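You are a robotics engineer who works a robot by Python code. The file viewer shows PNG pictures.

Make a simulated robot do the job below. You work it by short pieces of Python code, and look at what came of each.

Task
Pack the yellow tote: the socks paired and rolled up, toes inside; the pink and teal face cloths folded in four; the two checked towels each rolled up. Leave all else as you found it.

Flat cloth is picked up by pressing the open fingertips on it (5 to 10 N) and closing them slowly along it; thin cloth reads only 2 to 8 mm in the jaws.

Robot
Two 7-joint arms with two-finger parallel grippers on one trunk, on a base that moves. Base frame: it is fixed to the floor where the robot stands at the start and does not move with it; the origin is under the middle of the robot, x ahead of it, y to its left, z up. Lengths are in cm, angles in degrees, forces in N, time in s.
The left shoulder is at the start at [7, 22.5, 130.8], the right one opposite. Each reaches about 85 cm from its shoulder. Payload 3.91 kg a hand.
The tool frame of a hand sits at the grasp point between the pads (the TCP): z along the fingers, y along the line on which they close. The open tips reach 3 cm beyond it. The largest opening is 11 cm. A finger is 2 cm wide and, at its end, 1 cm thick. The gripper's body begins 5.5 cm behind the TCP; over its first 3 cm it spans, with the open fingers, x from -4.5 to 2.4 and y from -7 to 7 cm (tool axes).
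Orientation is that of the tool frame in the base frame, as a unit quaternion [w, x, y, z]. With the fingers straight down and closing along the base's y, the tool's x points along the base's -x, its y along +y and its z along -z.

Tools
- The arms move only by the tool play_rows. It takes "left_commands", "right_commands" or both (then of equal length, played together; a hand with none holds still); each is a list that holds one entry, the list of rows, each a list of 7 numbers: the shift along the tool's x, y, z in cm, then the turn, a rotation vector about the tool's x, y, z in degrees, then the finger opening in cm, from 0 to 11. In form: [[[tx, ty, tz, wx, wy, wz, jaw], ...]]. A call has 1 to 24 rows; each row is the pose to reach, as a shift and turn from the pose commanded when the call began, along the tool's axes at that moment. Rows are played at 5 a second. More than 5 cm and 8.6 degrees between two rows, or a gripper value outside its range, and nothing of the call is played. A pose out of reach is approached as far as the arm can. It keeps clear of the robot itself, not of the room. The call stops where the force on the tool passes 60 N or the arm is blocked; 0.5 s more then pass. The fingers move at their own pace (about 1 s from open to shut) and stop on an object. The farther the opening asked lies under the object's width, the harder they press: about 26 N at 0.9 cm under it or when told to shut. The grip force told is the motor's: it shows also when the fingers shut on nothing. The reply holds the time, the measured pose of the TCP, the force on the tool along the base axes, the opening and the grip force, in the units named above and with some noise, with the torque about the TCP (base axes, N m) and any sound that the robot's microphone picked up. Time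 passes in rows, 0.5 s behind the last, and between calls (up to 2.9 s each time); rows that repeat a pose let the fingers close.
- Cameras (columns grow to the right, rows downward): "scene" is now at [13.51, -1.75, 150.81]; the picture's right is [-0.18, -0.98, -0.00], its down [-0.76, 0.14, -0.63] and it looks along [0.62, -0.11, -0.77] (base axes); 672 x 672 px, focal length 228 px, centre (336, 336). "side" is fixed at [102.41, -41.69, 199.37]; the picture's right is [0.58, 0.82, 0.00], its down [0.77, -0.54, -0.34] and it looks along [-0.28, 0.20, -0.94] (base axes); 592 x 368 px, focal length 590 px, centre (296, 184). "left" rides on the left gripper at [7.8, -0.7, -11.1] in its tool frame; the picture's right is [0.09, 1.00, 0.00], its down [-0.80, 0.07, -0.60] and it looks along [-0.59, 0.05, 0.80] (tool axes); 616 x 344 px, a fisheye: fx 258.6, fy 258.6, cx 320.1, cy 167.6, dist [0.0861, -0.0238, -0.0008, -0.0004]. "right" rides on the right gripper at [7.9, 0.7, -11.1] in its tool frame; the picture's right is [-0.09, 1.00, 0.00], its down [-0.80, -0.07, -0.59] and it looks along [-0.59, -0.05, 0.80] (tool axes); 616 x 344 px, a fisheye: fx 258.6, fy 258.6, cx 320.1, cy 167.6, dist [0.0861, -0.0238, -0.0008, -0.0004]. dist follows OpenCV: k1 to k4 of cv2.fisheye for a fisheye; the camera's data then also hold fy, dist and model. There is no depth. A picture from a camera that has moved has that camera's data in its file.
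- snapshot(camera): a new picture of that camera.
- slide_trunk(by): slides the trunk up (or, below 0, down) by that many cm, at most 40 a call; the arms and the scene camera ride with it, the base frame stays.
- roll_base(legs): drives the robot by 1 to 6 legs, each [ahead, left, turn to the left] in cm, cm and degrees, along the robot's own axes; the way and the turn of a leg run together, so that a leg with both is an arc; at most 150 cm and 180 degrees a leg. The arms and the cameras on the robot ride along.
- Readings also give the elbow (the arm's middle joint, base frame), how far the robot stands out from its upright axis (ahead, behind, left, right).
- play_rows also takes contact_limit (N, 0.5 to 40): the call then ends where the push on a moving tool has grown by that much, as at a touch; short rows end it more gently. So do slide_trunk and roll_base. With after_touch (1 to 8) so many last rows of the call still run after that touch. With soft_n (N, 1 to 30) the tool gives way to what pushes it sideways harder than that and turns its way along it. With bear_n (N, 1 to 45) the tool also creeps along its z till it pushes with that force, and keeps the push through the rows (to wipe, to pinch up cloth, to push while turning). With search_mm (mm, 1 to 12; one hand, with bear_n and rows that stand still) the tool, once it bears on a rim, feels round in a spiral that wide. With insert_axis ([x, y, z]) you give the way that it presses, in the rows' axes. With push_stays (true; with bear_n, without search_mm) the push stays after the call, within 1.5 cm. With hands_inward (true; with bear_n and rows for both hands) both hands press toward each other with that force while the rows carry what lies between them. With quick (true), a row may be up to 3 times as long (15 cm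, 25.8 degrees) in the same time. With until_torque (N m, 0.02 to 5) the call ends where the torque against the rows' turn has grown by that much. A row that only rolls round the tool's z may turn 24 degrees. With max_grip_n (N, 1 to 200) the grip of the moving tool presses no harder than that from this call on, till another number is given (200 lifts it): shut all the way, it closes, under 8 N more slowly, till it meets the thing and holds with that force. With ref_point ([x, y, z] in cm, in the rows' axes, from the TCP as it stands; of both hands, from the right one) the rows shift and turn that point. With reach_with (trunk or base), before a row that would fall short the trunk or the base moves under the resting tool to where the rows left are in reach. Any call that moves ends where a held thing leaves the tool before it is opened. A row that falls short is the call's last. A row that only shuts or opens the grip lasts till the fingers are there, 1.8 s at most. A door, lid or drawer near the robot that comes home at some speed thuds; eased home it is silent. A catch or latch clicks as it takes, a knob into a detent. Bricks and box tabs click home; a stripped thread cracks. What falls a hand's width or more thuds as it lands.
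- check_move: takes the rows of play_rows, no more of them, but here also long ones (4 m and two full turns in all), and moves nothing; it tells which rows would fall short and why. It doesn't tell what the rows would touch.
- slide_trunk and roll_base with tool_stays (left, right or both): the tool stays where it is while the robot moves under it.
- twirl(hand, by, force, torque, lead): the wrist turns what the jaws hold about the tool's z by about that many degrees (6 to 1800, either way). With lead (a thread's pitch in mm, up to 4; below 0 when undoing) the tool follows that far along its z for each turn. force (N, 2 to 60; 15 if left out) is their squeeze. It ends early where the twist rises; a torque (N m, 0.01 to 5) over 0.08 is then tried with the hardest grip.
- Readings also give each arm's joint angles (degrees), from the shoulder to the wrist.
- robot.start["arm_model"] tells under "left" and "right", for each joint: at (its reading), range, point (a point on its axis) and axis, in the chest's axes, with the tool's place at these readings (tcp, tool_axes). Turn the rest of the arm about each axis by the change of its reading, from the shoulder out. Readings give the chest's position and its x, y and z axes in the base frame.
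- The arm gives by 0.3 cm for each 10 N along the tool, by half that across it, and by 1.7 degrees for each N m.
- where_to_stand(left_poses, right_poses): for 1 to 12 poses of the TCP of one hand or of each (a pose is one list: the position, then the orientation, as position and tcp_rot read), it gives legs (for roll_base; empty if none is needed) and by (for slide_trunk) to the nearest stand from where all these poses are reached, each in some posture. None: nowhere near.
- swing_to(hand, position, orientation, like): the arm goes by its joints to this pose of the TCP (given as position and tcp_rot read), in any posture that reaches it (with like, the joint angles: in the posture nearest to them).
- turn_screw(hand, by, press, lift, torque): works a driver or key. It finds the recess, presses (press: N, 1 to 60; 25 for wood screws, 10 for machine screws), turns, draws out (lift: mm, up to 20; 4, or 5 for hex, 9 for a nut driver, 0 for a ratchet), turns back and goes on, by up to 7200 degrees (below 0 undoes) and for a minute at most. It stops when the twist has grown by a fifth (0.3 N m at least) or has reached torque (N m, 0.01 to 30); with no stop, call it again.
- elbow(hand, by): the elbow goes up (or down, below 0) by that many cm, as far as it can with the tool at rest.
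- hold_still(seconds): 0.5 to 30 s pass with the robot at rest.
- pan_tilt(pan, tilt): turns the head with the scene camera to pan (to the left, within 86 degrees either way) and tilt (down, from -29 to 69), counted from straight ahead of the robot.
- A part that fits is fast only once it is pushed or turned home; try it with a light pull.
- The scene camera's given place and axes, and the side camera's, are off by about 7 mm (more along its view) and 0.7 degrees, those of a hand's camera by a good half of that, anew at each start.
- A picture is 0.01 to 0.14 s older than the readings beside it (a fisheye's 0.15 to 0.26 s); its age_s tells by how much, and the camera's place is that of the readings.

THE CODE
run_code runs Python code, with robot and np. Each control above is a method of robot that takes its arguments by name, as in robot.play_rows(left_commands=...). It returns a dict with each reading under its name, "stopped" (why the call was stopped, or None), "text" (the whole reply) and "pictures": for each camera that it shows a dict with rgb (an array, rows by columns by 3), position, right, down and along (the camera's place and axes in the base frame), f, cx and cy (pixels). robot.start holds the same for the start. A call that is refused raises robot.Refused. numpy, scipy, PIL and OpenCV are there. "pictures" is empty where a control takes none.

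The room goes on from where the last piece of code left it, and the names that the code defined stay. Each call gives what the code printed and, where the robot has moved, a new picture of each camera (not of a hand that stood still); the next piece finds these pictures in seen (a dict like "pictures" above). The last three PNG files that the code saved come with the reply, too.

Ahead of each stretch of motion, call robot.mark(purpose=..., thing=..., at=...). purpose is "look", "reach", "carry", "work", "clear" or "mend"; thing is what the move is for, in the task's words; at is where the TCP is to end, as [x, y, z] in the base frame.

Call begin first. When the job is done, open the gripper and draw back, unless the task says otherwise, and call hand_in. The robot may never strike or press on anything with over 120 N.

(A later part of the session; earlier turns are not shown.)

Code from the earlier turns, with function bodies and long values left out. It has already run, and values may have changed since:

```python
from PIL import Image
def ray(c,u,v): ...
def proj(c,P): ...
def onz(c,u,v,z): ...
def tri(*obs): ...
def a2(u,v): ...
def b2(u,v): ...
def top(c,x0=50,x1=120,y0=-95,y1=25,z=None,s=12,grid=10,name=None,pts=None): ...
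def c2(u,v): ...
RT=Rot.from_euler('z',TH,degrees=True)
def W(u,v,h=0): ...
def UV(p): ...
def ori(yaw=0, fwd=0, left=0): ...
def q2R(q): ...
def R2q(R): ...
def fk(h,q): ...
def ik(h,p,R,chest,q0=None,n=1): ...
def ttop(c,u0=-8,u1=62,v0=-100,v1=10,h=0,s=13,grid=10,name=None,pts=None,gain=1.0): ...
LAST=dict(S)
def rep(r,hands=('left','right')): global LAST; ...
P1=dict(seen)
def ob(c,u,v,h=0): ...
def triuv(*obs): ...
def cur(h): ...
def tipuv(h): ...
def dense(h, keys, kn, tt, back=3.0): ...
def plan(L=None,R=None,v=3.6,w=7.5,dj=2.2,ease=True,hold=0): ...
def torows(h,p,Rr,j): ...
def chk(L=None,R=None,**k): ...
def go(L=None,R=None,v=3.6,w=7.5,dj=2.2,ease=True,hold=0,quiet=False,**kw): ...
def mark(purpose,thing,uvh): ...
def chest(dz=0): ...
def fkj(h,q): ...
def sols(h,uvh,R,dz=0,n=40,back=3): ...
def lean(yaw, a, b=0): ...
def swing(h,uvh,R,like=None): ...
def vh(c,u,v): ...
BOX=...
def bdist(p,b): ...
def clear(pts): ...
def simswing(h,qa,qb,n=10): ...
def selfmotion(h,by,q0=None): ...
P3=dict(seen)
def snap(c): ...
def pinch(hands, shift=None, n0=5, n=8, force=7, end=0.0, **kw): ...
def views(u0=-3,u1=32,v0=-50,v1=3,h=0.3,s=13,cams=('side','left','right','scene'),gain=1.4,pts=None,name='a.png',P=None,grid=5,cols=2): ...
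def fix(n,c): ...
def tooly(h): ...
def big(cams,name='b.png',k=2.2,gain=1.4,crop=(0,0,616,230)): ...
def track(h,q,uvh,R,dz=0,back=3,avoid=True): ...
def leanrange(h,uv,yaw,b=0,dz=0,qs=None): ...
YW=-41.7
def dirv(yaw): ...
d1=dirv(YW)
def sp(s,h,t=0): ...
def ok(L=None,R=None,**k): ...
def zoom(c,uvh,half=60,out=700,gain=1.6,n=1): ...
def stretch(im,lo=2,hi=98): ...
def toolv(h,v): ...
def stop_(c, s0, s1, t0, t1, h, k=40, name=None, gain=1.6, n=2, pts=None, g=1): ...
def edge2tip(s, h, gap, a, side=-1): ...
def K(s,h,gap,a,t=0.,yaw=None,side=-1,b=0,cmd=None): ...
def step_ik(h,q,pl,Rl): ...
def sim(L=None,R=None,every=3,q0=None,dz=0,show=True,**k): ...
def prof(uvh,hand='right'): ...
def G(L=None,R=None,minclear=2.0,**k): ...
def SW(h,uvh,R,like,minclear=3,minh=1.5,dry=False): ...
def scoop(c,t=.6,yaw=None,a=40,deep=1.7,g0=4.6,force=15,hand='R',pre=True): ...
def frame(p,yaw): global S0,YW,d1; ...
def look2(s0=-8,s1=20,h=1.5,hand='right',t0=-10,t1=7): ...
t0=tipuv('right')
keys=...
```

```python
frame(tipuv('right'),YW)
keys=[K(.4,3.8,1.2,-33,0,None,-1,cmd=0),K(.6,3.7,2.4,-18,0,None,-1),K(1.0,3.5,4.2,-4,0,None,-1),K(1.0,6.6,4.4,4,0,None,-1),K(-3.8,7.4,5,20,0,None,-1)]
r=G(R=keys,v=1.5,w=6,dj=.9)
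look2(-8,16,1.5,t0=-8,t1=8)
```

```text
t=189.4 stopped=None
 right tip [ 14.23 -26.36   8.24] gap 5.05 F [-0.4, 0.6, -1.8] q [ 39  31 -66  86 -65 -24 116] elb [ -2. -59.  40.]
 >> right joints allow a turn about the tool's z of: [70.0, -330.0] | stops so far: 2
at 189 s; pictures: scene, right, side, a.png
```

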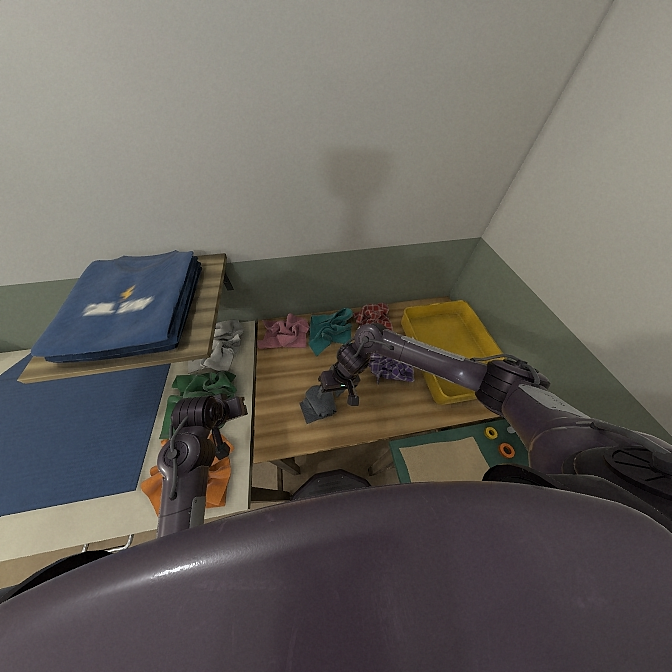

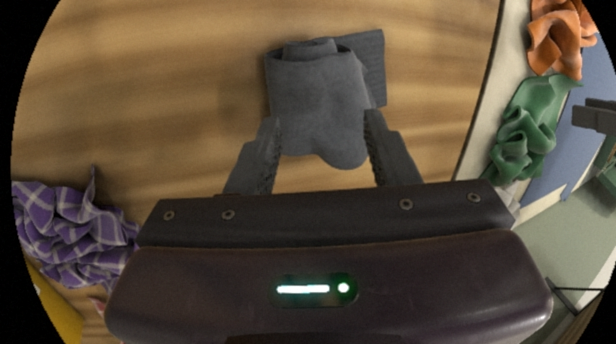

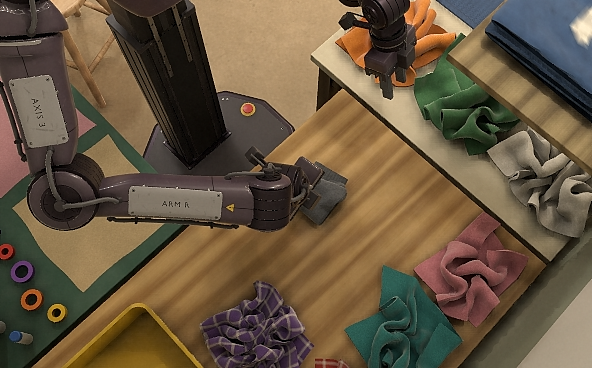

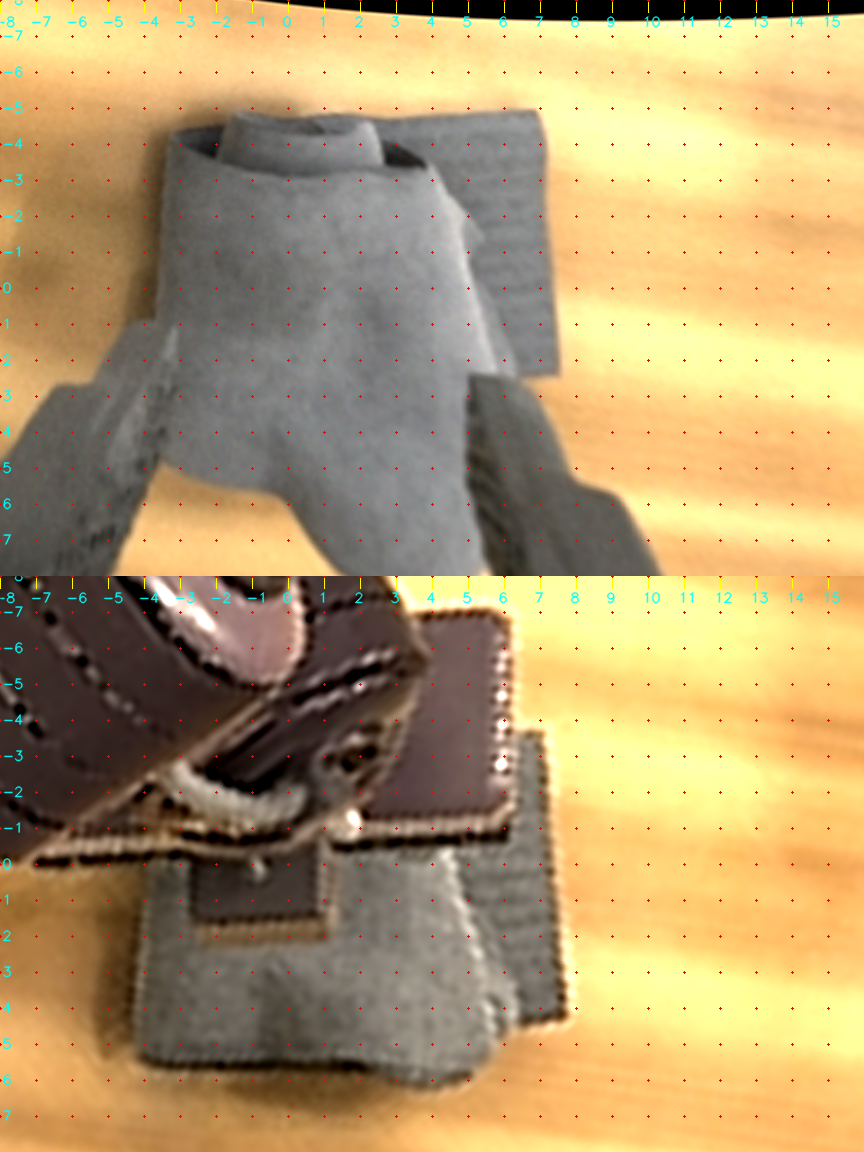

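```python
Sc=snap('scene')
ims=[ttop(Sc,0,58,-100,-58,h,14,5,gain=1.2) for h in (0,7)]+[ttop(P3['scene'],0,58,-100,-58,h,14,5,gain=1.2) for h in (0,)]
Image.fromarray(np.hstack(ims)).save('a.png')
ims=[ttop(P3['scene'],0,58,-100,-58,7,14,5,gain=1.2)]+[ttop(P1['right'],0,58,-100,-58,h,14,5,gain=1.2) for h in (0,7)]
Image.fromarray(np.hstack(ims)).save('b.png')
```

```text
at 189 s; pictures: a.png, b.png
```

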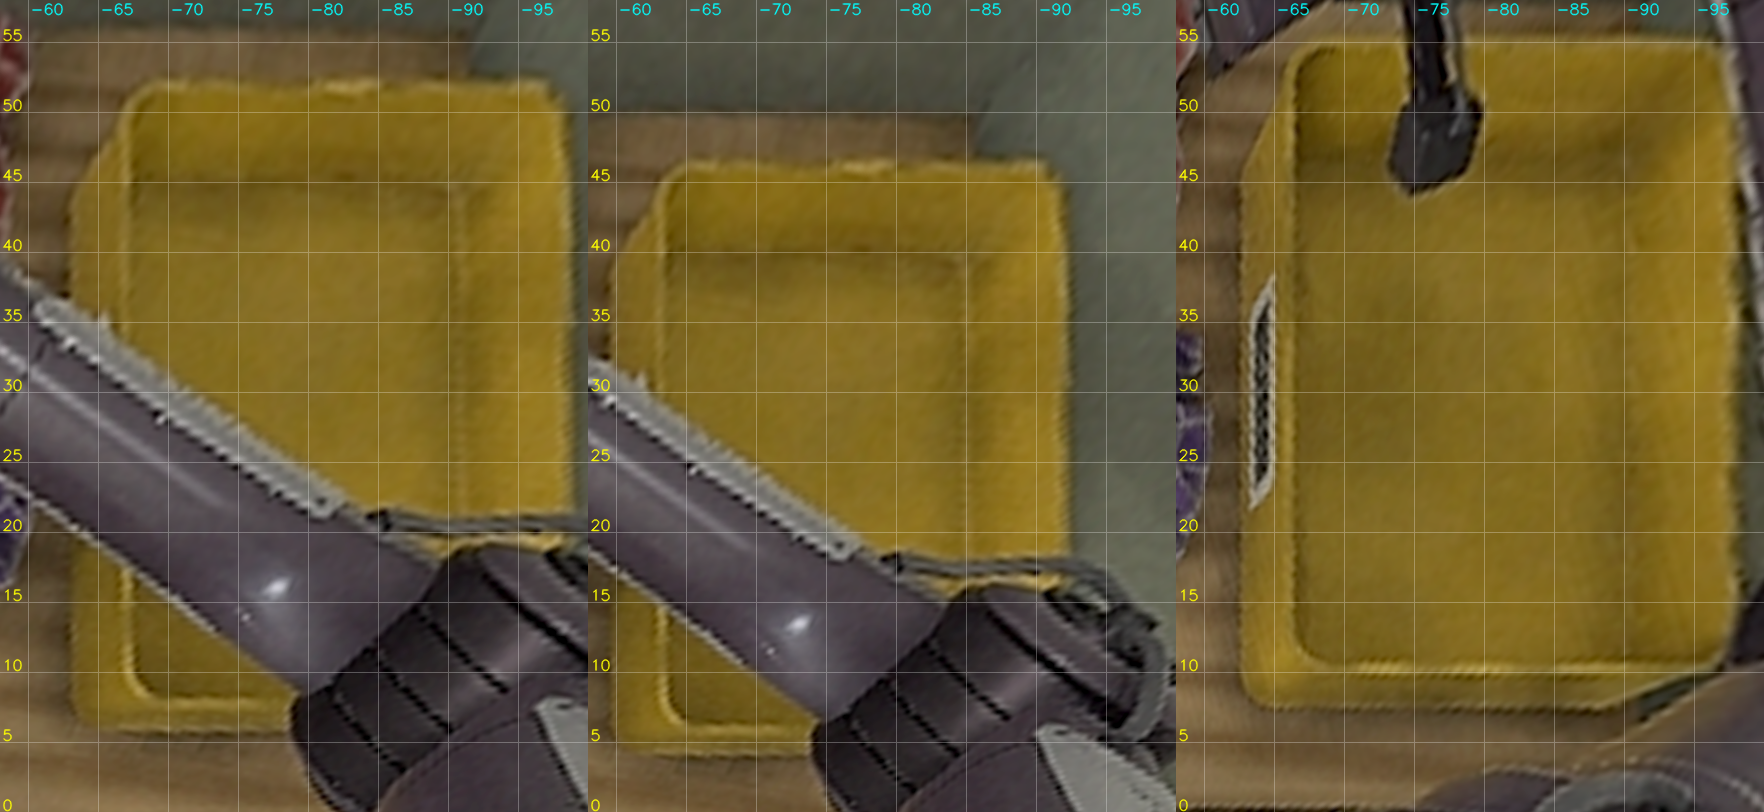

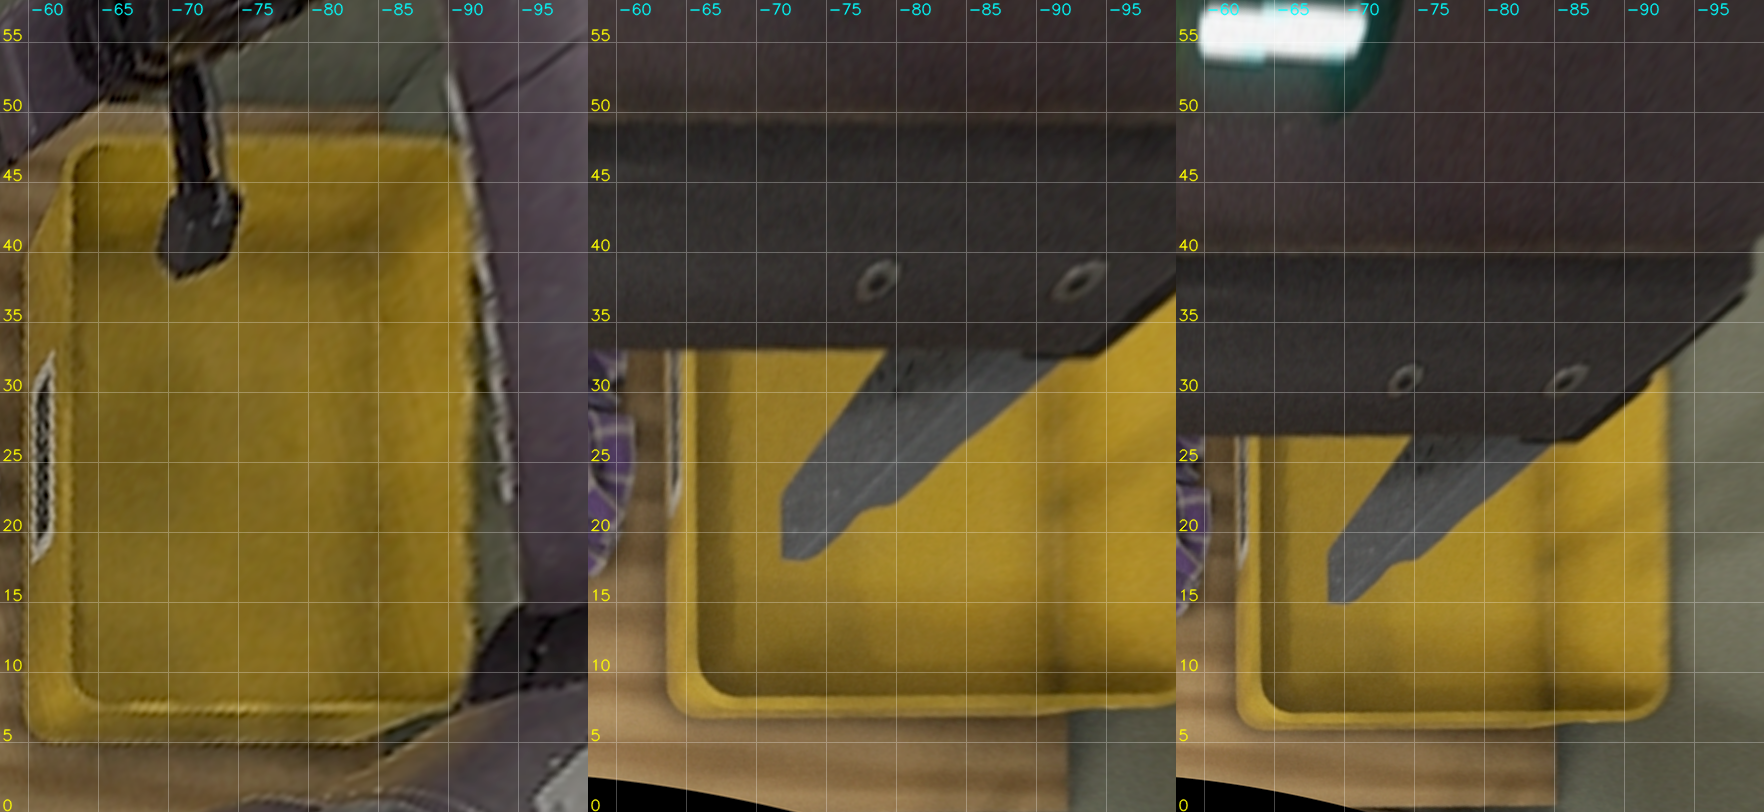

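```python
BOX['tote']=((6.5,-92.3,0),(48,-63.2,7.6));BOX['Rwall']=((-100,-120,-80),(80,-92.8,200))
mark('work','the socks, rolled from the toes',tuple(sp(0,4,0)))
r=scoop(-3.8,t=0,a=38,deep=3.5,g0=6.4,force=10)
prof(sp(0,2,-1));Image.open('a.png').save('b.png')
t0=tipuv('right');frame(t0-8*d1,YW)
keys=[(sp(4,1.8,0),lean(YW,38),0),(sp(0,2.4,0),lean(YW,34),0),(sp(.9,4.6,0),lean(YW,16),0),(sp(3.8,5.9,0),lean(YW,-10),0),(sp(6.6,5.4,0),lean(YW,-30),0),(sp(7.8,4.1,0),lean(YW,-38),0)]
print(ok(R=keys))
```

```text
t=194.9 stopped=None
 right tip [ 13.95 -24.56   1.27] gap 1.83 F [-0.5, -1.1, 3.1] q [ 32  27 -65  66 -52  -2  95] elb [ -5. -57.  38.]
 >> right joints allow a turn about the tool's z of: [130.0, -320.0] | stops so far: 2
13 rows: right hand would fall short: row 13 (row 13: the arm would meet the robot's body; short by 0.4 cm and 1.0 degrees; another posture of the arm reaches the last pose)
at 196 s; pictures: scene, right, side, a.png, b.png
```

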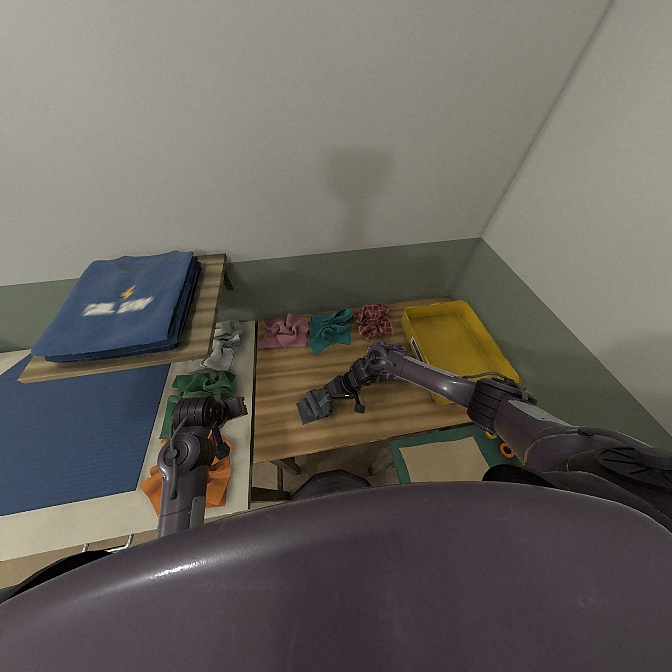

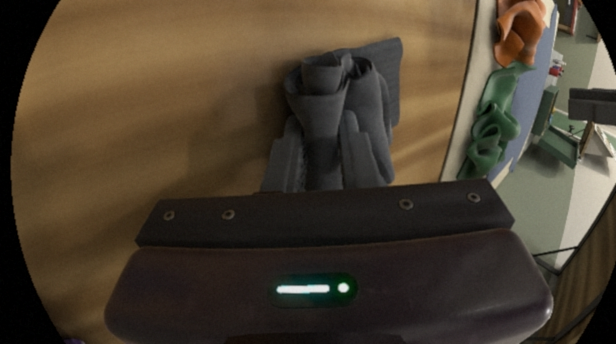

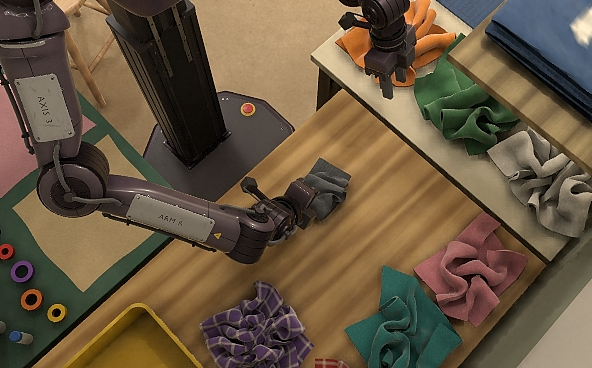

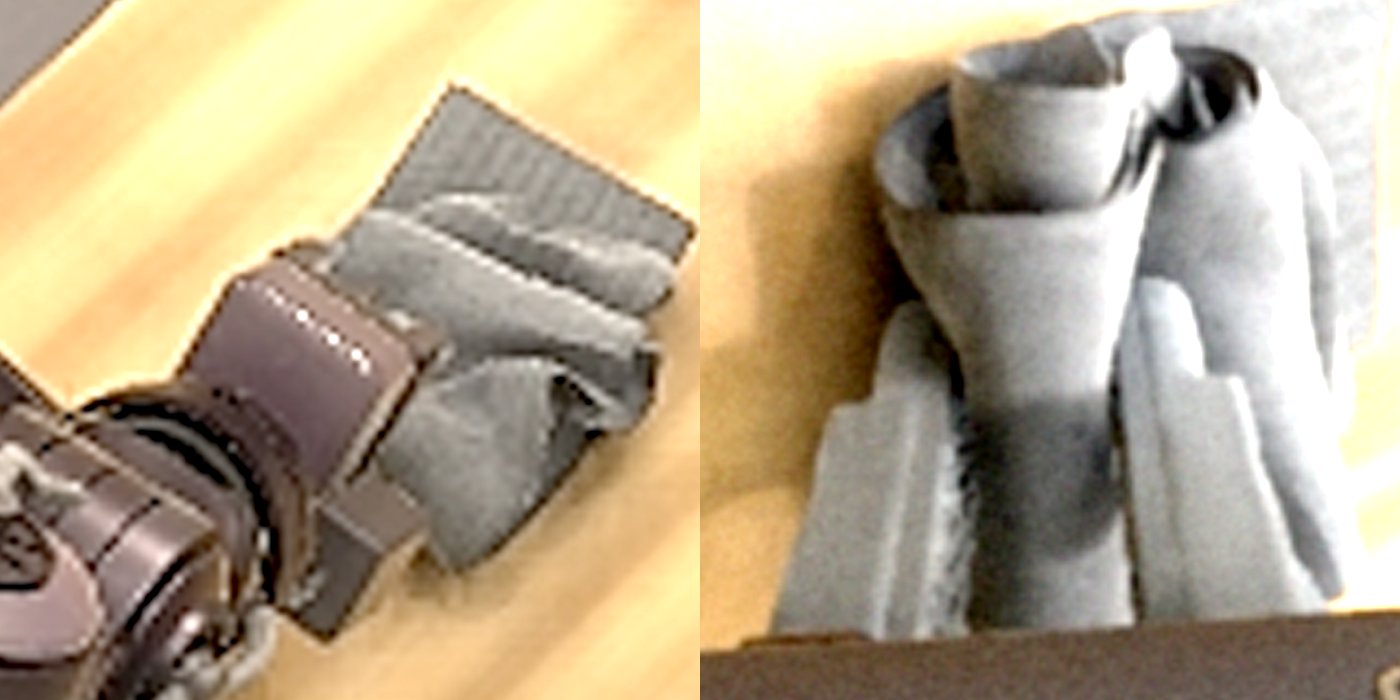

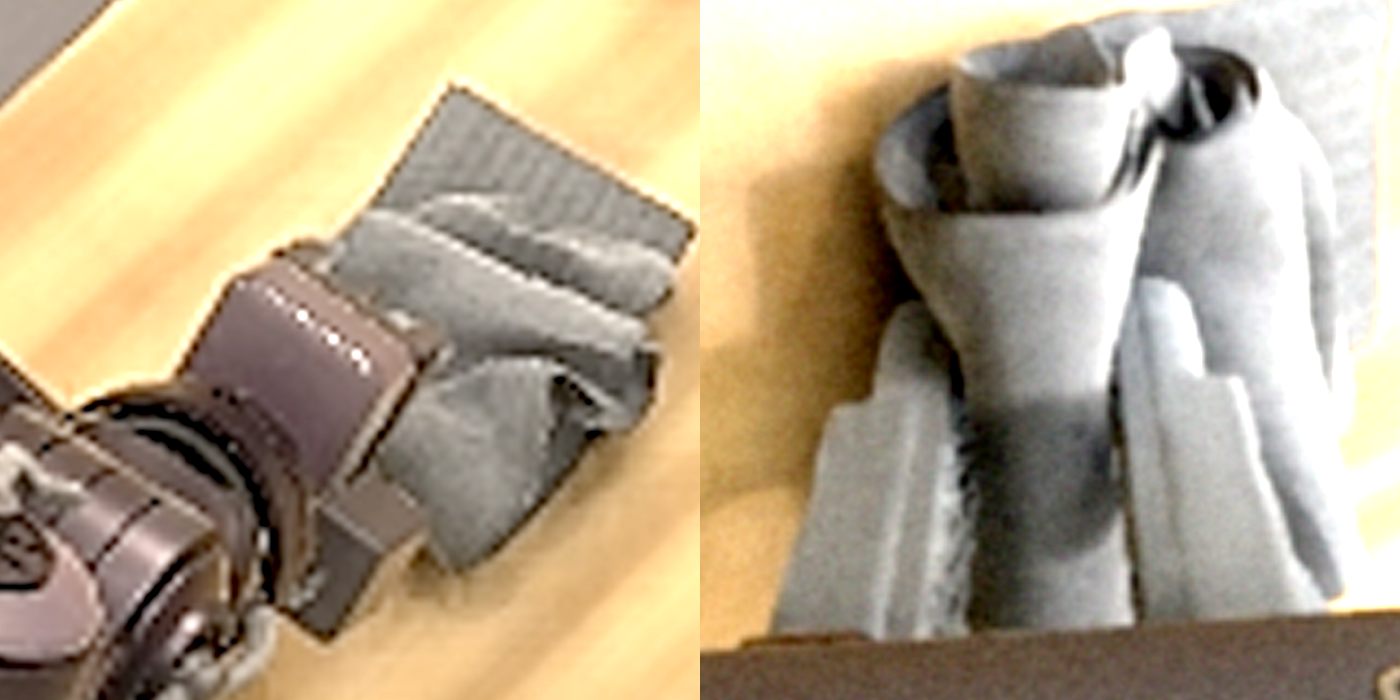

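```python
keys=[(sp(4,1.8,0),lean(YW,38),0),(sp(0,2.4,0),lean(YW,34),0),(sp(.9,4.4,0),lean(YW,16),0),(sp(3.6,5.6,0),lean(YW,-10),0),(sp(6.2,5.1,0),lean(YW,-30),0),(sp(7.2,3.9,0),lean(YW,-36),0)]
r=G(R=keys,v=1.8,w=6.5)
prof(sp(6,2,-1));Image.open('a.png').save('b.png')
frame(tipuv('right'),YW)
keys=[K(.2,4.0,1.4,-32,0,None,-1,cmd=0),K(.3,4.0,2.6,-18,0,None,-1),K(.6,3.9,4.4,-4,0,None,-1),K(.6,7,4.8,0,0,None,-1),K(-4,8,9,0,0,None,-1)]
r=G(R=keys,v=1.6,w=6,dj=1.1)
look2(-10,14,1.5,t0=-8,t1=8)
```

```text
t=201.4 stopped=None
 right tip [ 14.03 -25.3    3.81] gap 1.54 F [-1.7, -0.3, 0.2] q [  26   -6  -59   53  -33 -101   79] elb [ -6. -40.  35.]
 >> right joints allow a turn about the tool's z of: [150.0, -20.0] | stops so far: 2
t=205.6 stopped=None
 right tip [ 13.91 -24.84   7.93] gap 8.99 F [-1.5, 1.1, 0.3] q [  5  -3 -21  85 -51 -91  64] elb [-15. -43.  31.]
 >> right joints allow a turn about the tool's z of: [210.0, -270.0] | stops so far: 2
at 206 s; pictures: scene, right, side, b.png, a.png
```

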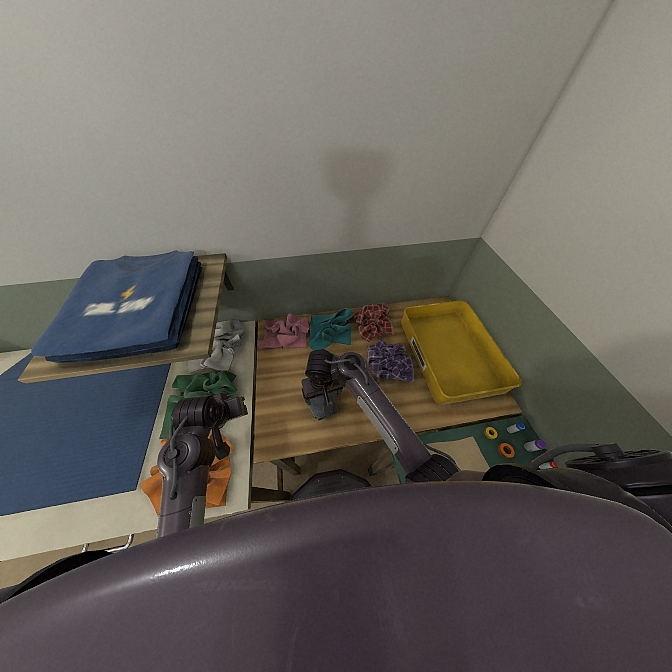

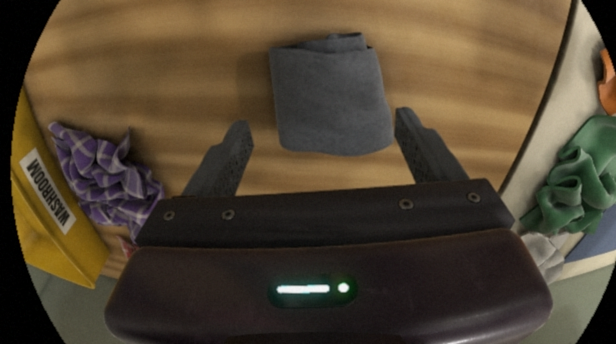

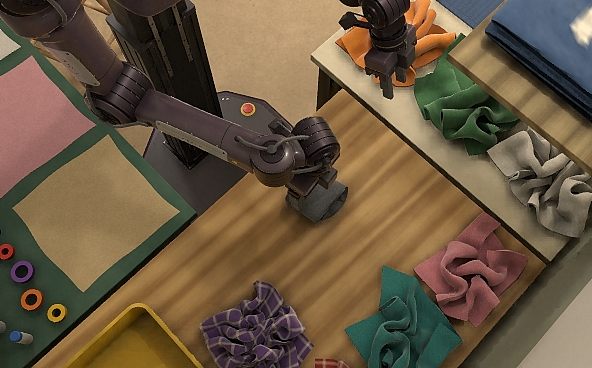

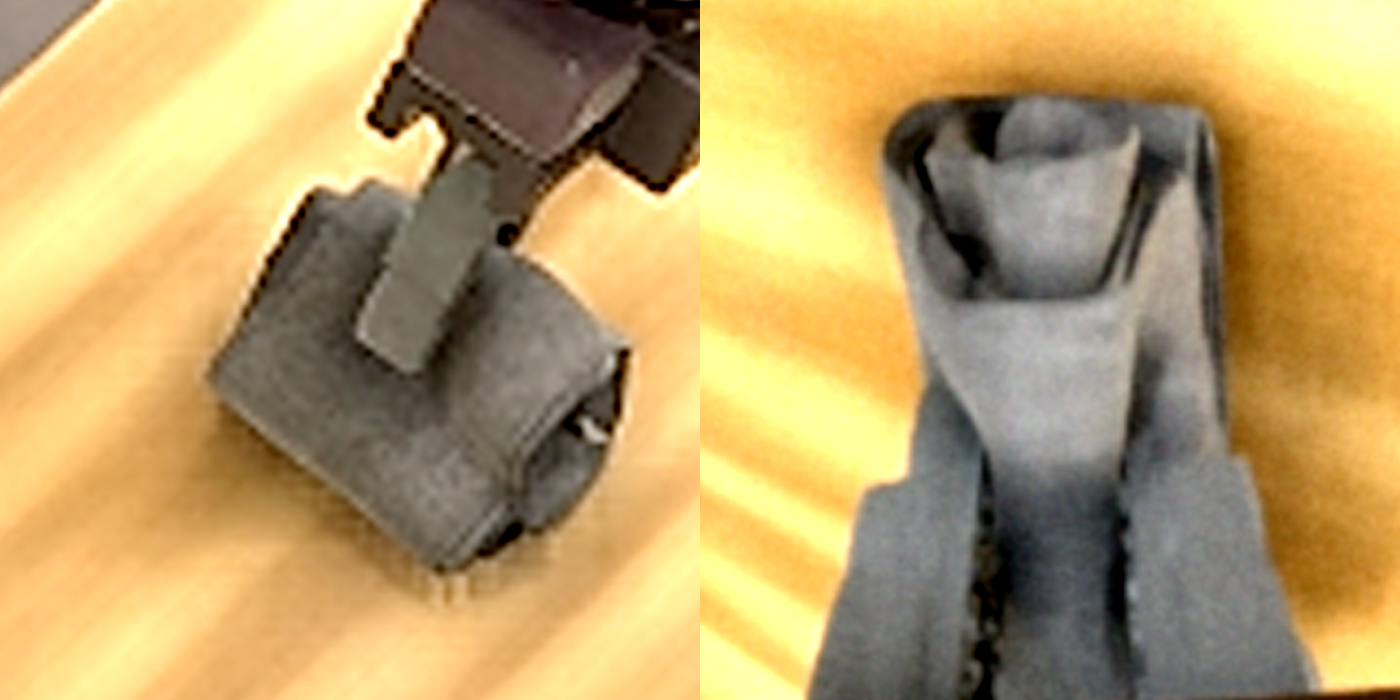

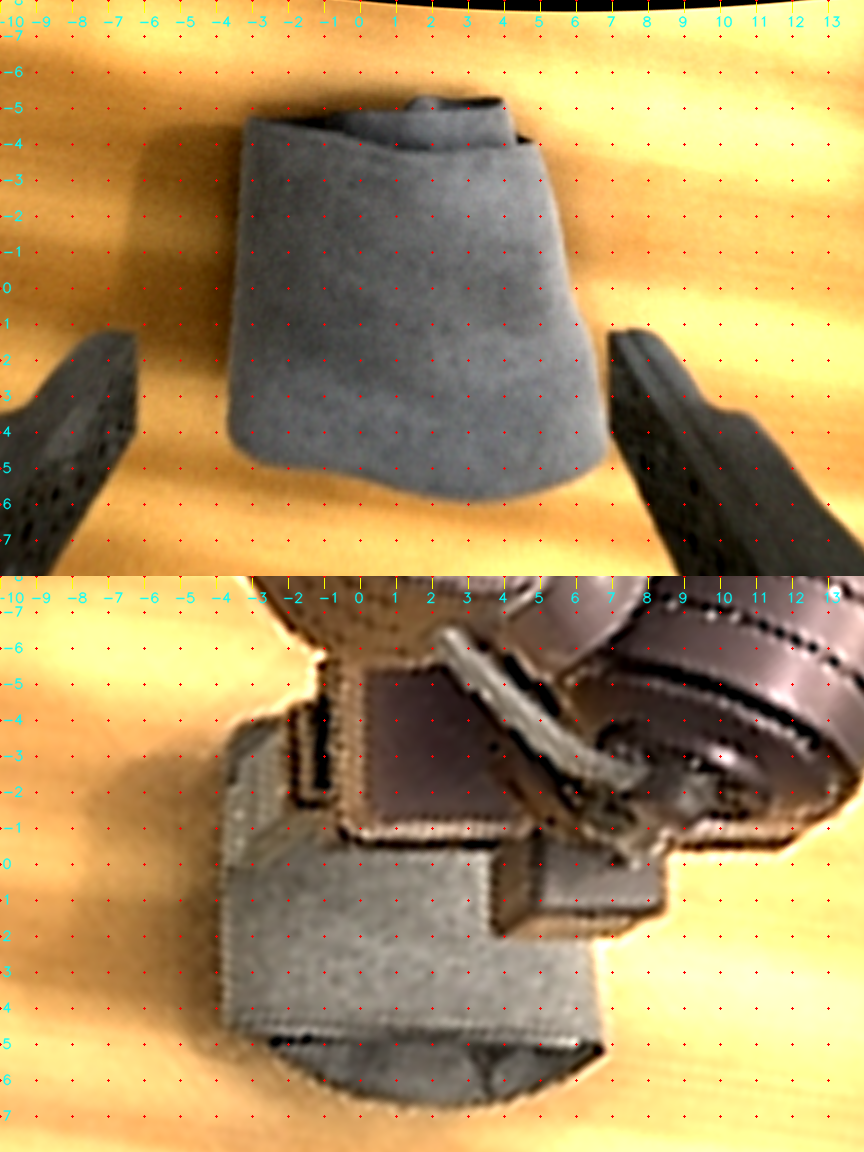

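```python
mark('reach','the rolled socks',tuple(sp(1.15,.5,0)))
r=G(R=[(sp(1.15,4.5,.1),lean(YW,0),11),(sp(1.15,.45,.1),lean(YW,0),11)],v=1.8,quiet=True)
r=G(R=[(None,None,2.6)],dj=.9,hold=2,ease=False,max_grip_n=10)
prof(sp(1,3,-1))
```

```text
t=218.7 stopped=None
 right tip [ 13.95 -24.18   0.46] gap 2.70 F [-0.3, -0.2, 0.7] q [ 13   4 -36  70 -43 -74  68] elb [-11. -46.  32.]
 >> right joints allow a turn about the tool's z of: [150.0, -340.0] | stops so far: 2
at 220 s; pictures: scene, right, side, a.png
```

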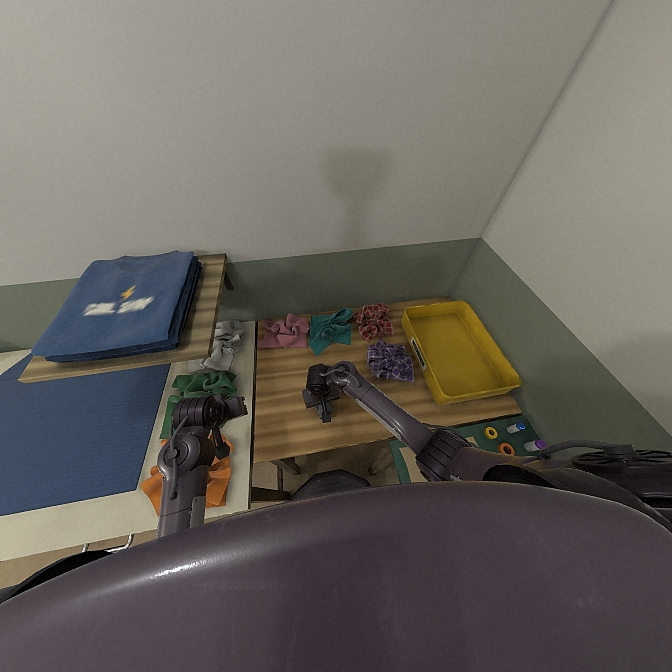

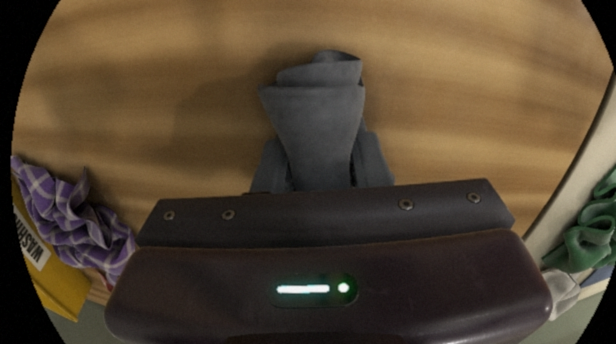

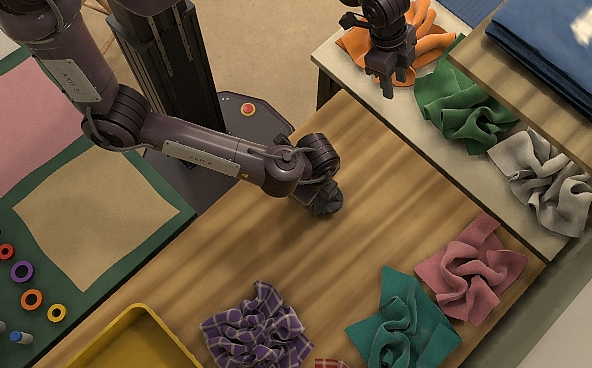

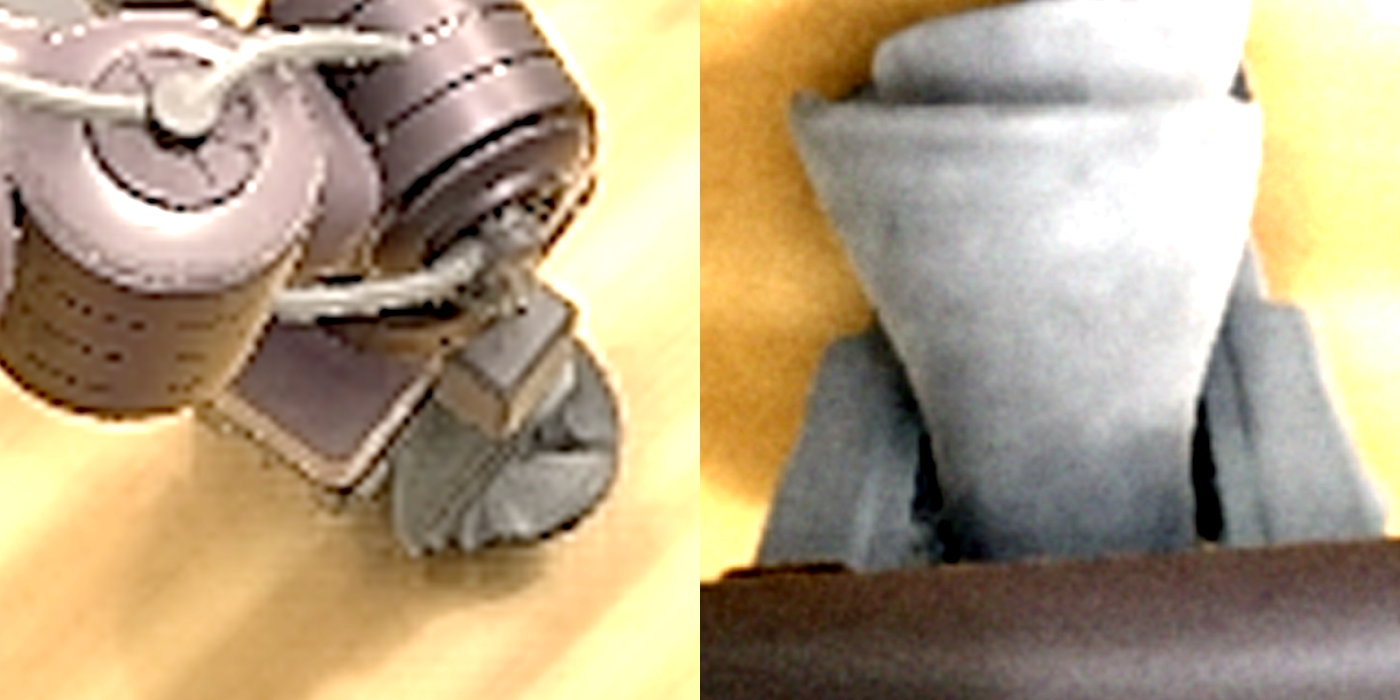

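```python
print(LAST['right_grip_force'])
keys=[((13.8,-25.5,5.5),ori(5),2.2),((11.5,-42,11.5),ori(-30),2.2),((11.8,-63,11.8),ori(-80),2.2),((12,-70.7,8.5),ori(-90),2.2)]
print(ok(R=keys+[((12,-70.7,1),ori(-90),2.2)]));_=sim(R=keys+[((12,-70.7,1),ori(-90),2.2)],every=4)
```

```text
3.8
19 rows: every row is in reach
r 0 err 0.0 [ 11   3 -32  74 -46 -78  69] elb [-12. -45.  32.] (13.9, 'table', 4)
r 4 err 0.0 [ -8  -2  -8 103 -30 -96  52] elb [-22. -43.  31.] (20.4, 'Rshelf', 1)
r 8 err 0.0 [-13  -2   7 110  -3 -97  41] elb [-25. -44.  31.] (19.7, 'Rshelf', 1)
r 12 err 0.0 [ -6  -1  23 103   9 -98  42] elb [-21. -45.  31.] (16.0, 'tote', 4)
r 16 err 0.0 [  5   3  38  82  12 -88  41] elb [-15. -48.  31.] (10.1, 'tote', 4)
r 18 err 0.0 [  7   3  39  71  10 -79  41] elb [-14. -48.  32.] (4.9, 'tote', 4)
right worst (4.9, 'tote', 4)
at 220 s; pictures: scene, side
```

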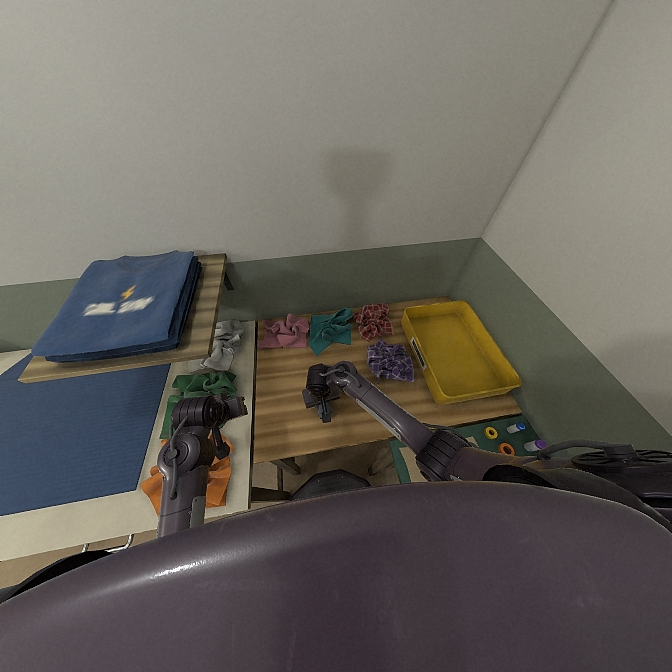

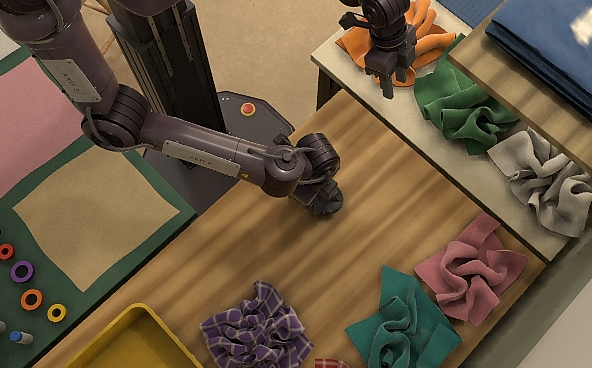

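```python
keys=[((13.8,-25.5,5.5),ori(5),2.1),((11.5,-42,12),ori(-30),2.1),((11.8,-65,12),ori(-82),2.1),((12,-70.8,9.5),ori(-90),2.1)]
mark('carry','the rolled socks, into the yellow tote',(12,-70.8,1))
r=G(R=keys,v=3.2)
Rc=snap('right')
Image.fromarray(np.hstack([ttop(Rc,0,30,-95,-58,h,18,2,gain=1.3,pts=[tipuv('right')]) for h in (.4,7.3)])).save('a.png')
```

```text
t=224.8 stopped=None
 right tip [ 11.96 -70.89   9.39] gap 2.29 F [-1.9, 0.2, 0.3] q [  5   3  44  88 -20 -94  66] elb [-16. -48.  31.]
 >> right joints allow a turn about the tool's z of: [190.0, -80.0] | stops so far: 2
at 225 s; pictures: scene, right, side, a.png
```

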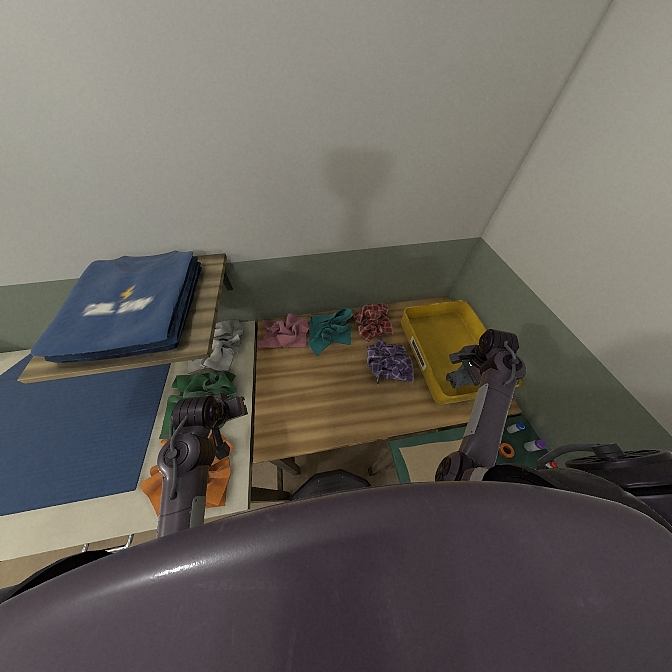

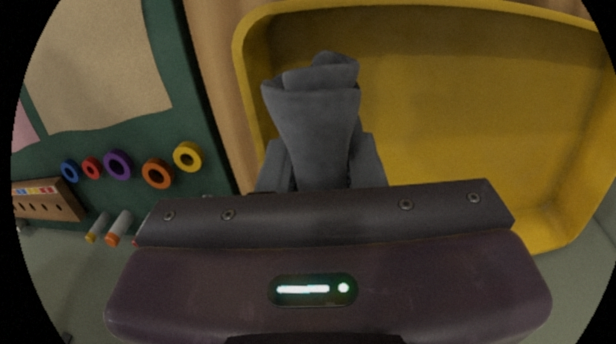

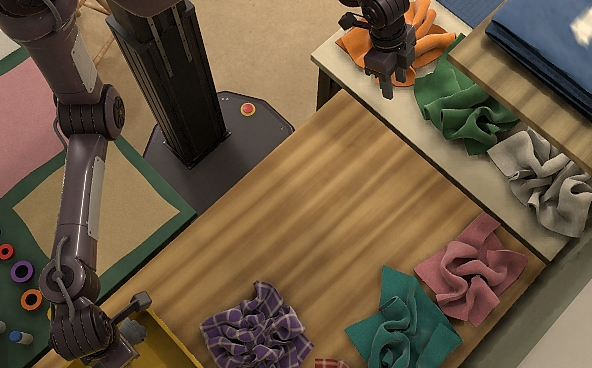

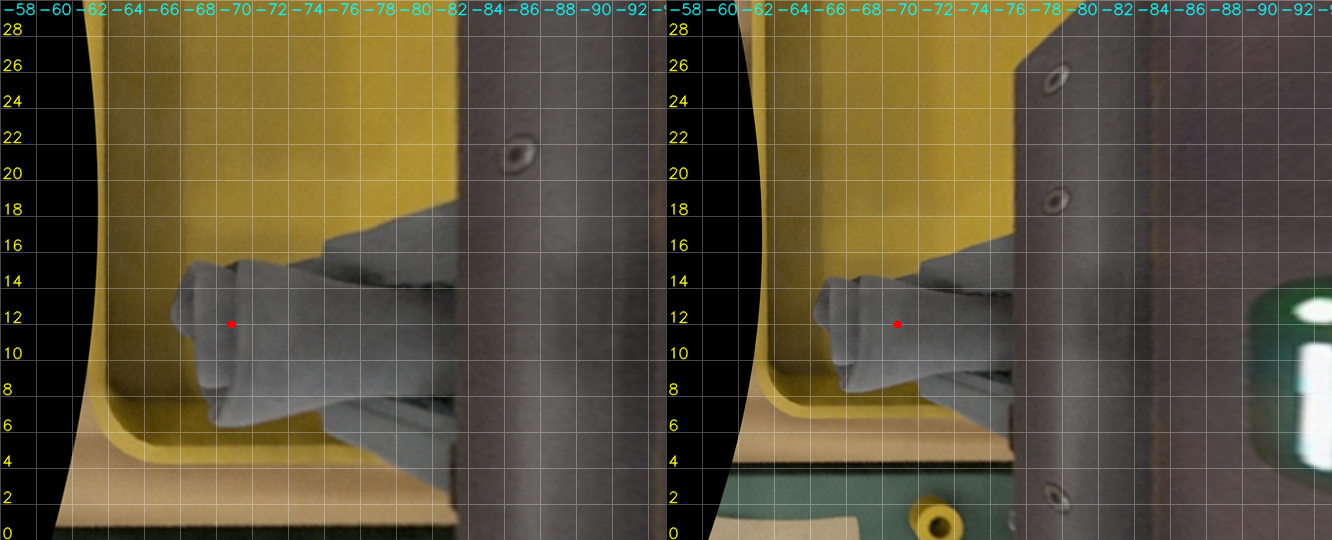

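```python
r=go(R=[((11.6,-70.1,4),None,2.1),((11.6,-70.1,.85),None,2.1)],v=1.6,contact_limit=6)
t0=tipuv('right')
mark('clear','the rolled socks',(12.6,-70.1,12))
r=G(R=[(t0+[.9,0,.1],None,6.2),(t0+[1.1,0,8],None,6.4),((14,-68,14),ori(-80),6)],v=2.2,dj=1.,max_grip_n=200)
Image.fromarray(np.hstack([stretch(zoom('side',(12,-70,3),45,n=2),1,95),stretch(zoom('right',(12,-70,3),90,n=2),1,95)])).save('a.png')
```

```text
t=232.4 stopped=None
 right tip [ 11.56 -70.06   1.02] gap 2.32 F [-1.5, -0.9, 1.8] q [  3   7  39  74 -21 -80  71] elb [-17. -50.  31.]
 >> right joints allow a turn about the tool's z of: [260.0, -340.0] | stops so far: 2
t=235.6 stopped=None
 right tip [ 14.07 -67.96  13.96] gap 5.97 F [-0.4, 0.2, -1.7] q [   8    0   42   94  -25 -102   63] elb [-14. -47.  31.]
 >> right joints allow a turn about the tool's z of: [180.0, -40.0] | stops so far: 2
at 236 s; pictures: scene, right, side, a.png
```

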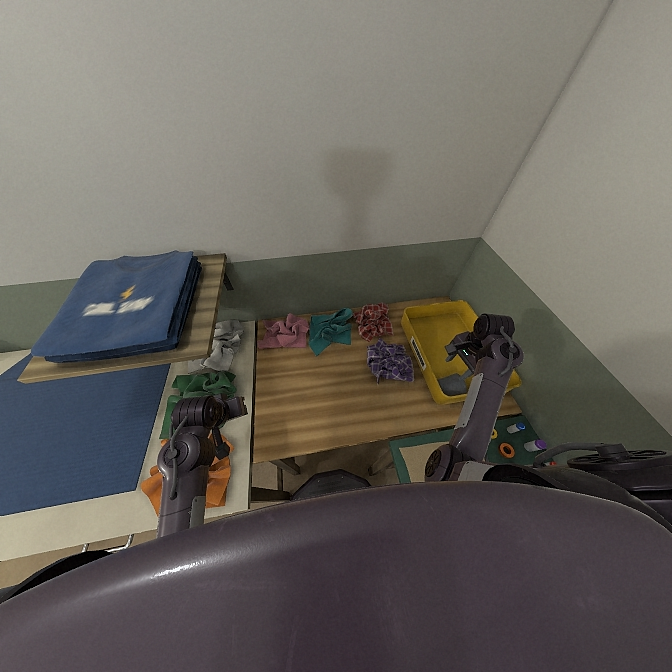

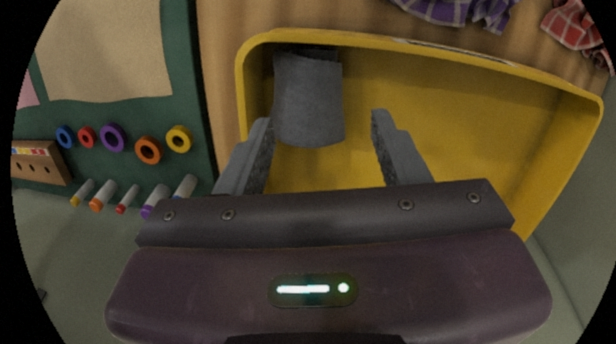

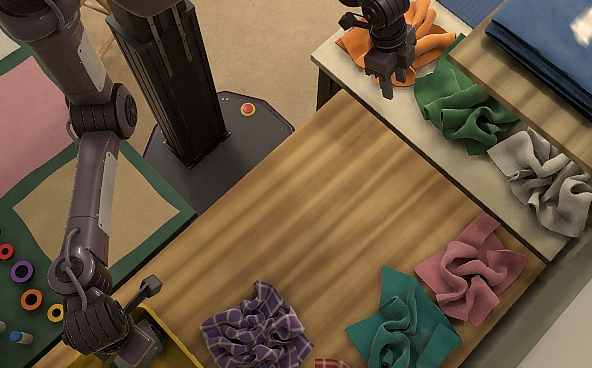

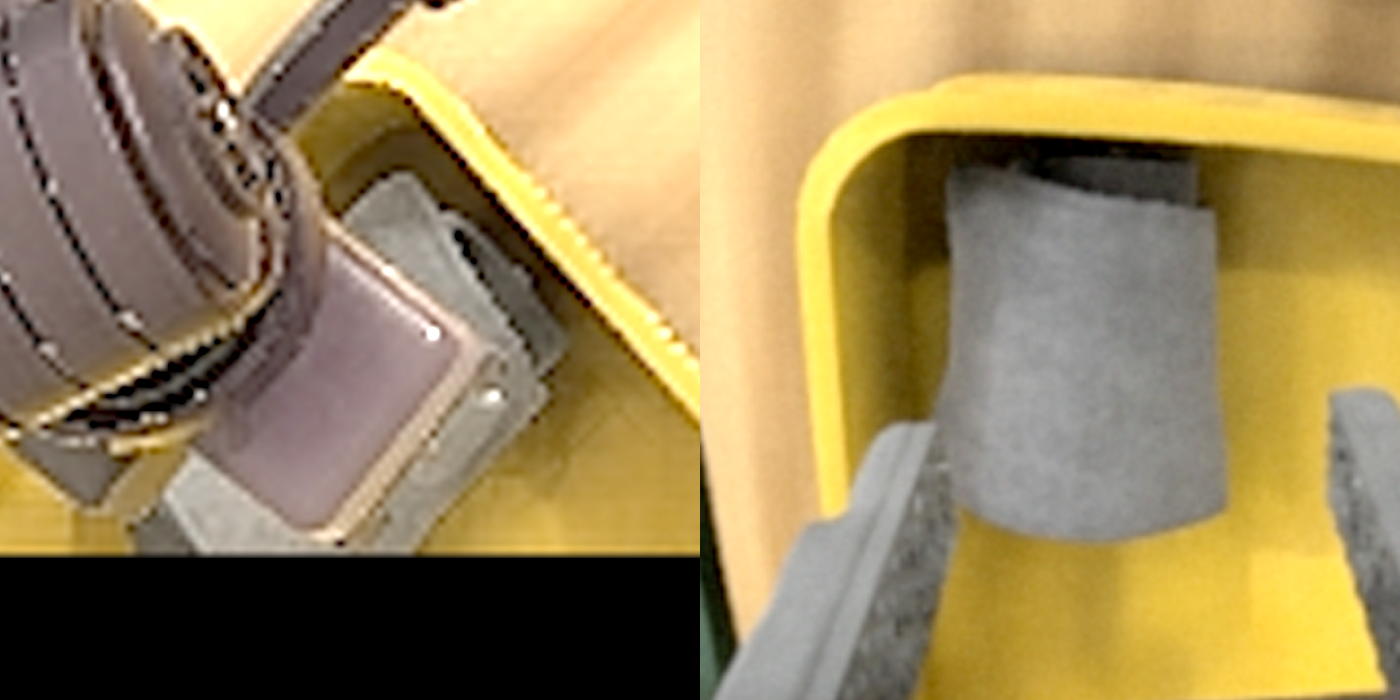

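```python
def fix(n,c):
    c=dict(c)
    if n=='side': c['position']=np.array(c['position'])+[0,0,.8]+RT.apply([-.8,.45,0])
    return c
def avg(c,n=4):
    cs=[fix(c,snap(c)) for i in range(n)];cc=dict(cs[0]);cc['rgb']=np.mean([x['rgb'].astype(np.float32) for x in cs],0).astype(np.uint8);return cc
Sd=avg('side',6)
ttop(Sd,32,60,-45,4,.5,30,2,name='a.png',gain=1.3)
a=zoom('scene',(48,-22,2),55,1300,1.4,n=6)[300:1000];Image.fromarray(a).save('b.png')
```

```text
at 236 s; pictures: a.png, b.png
```

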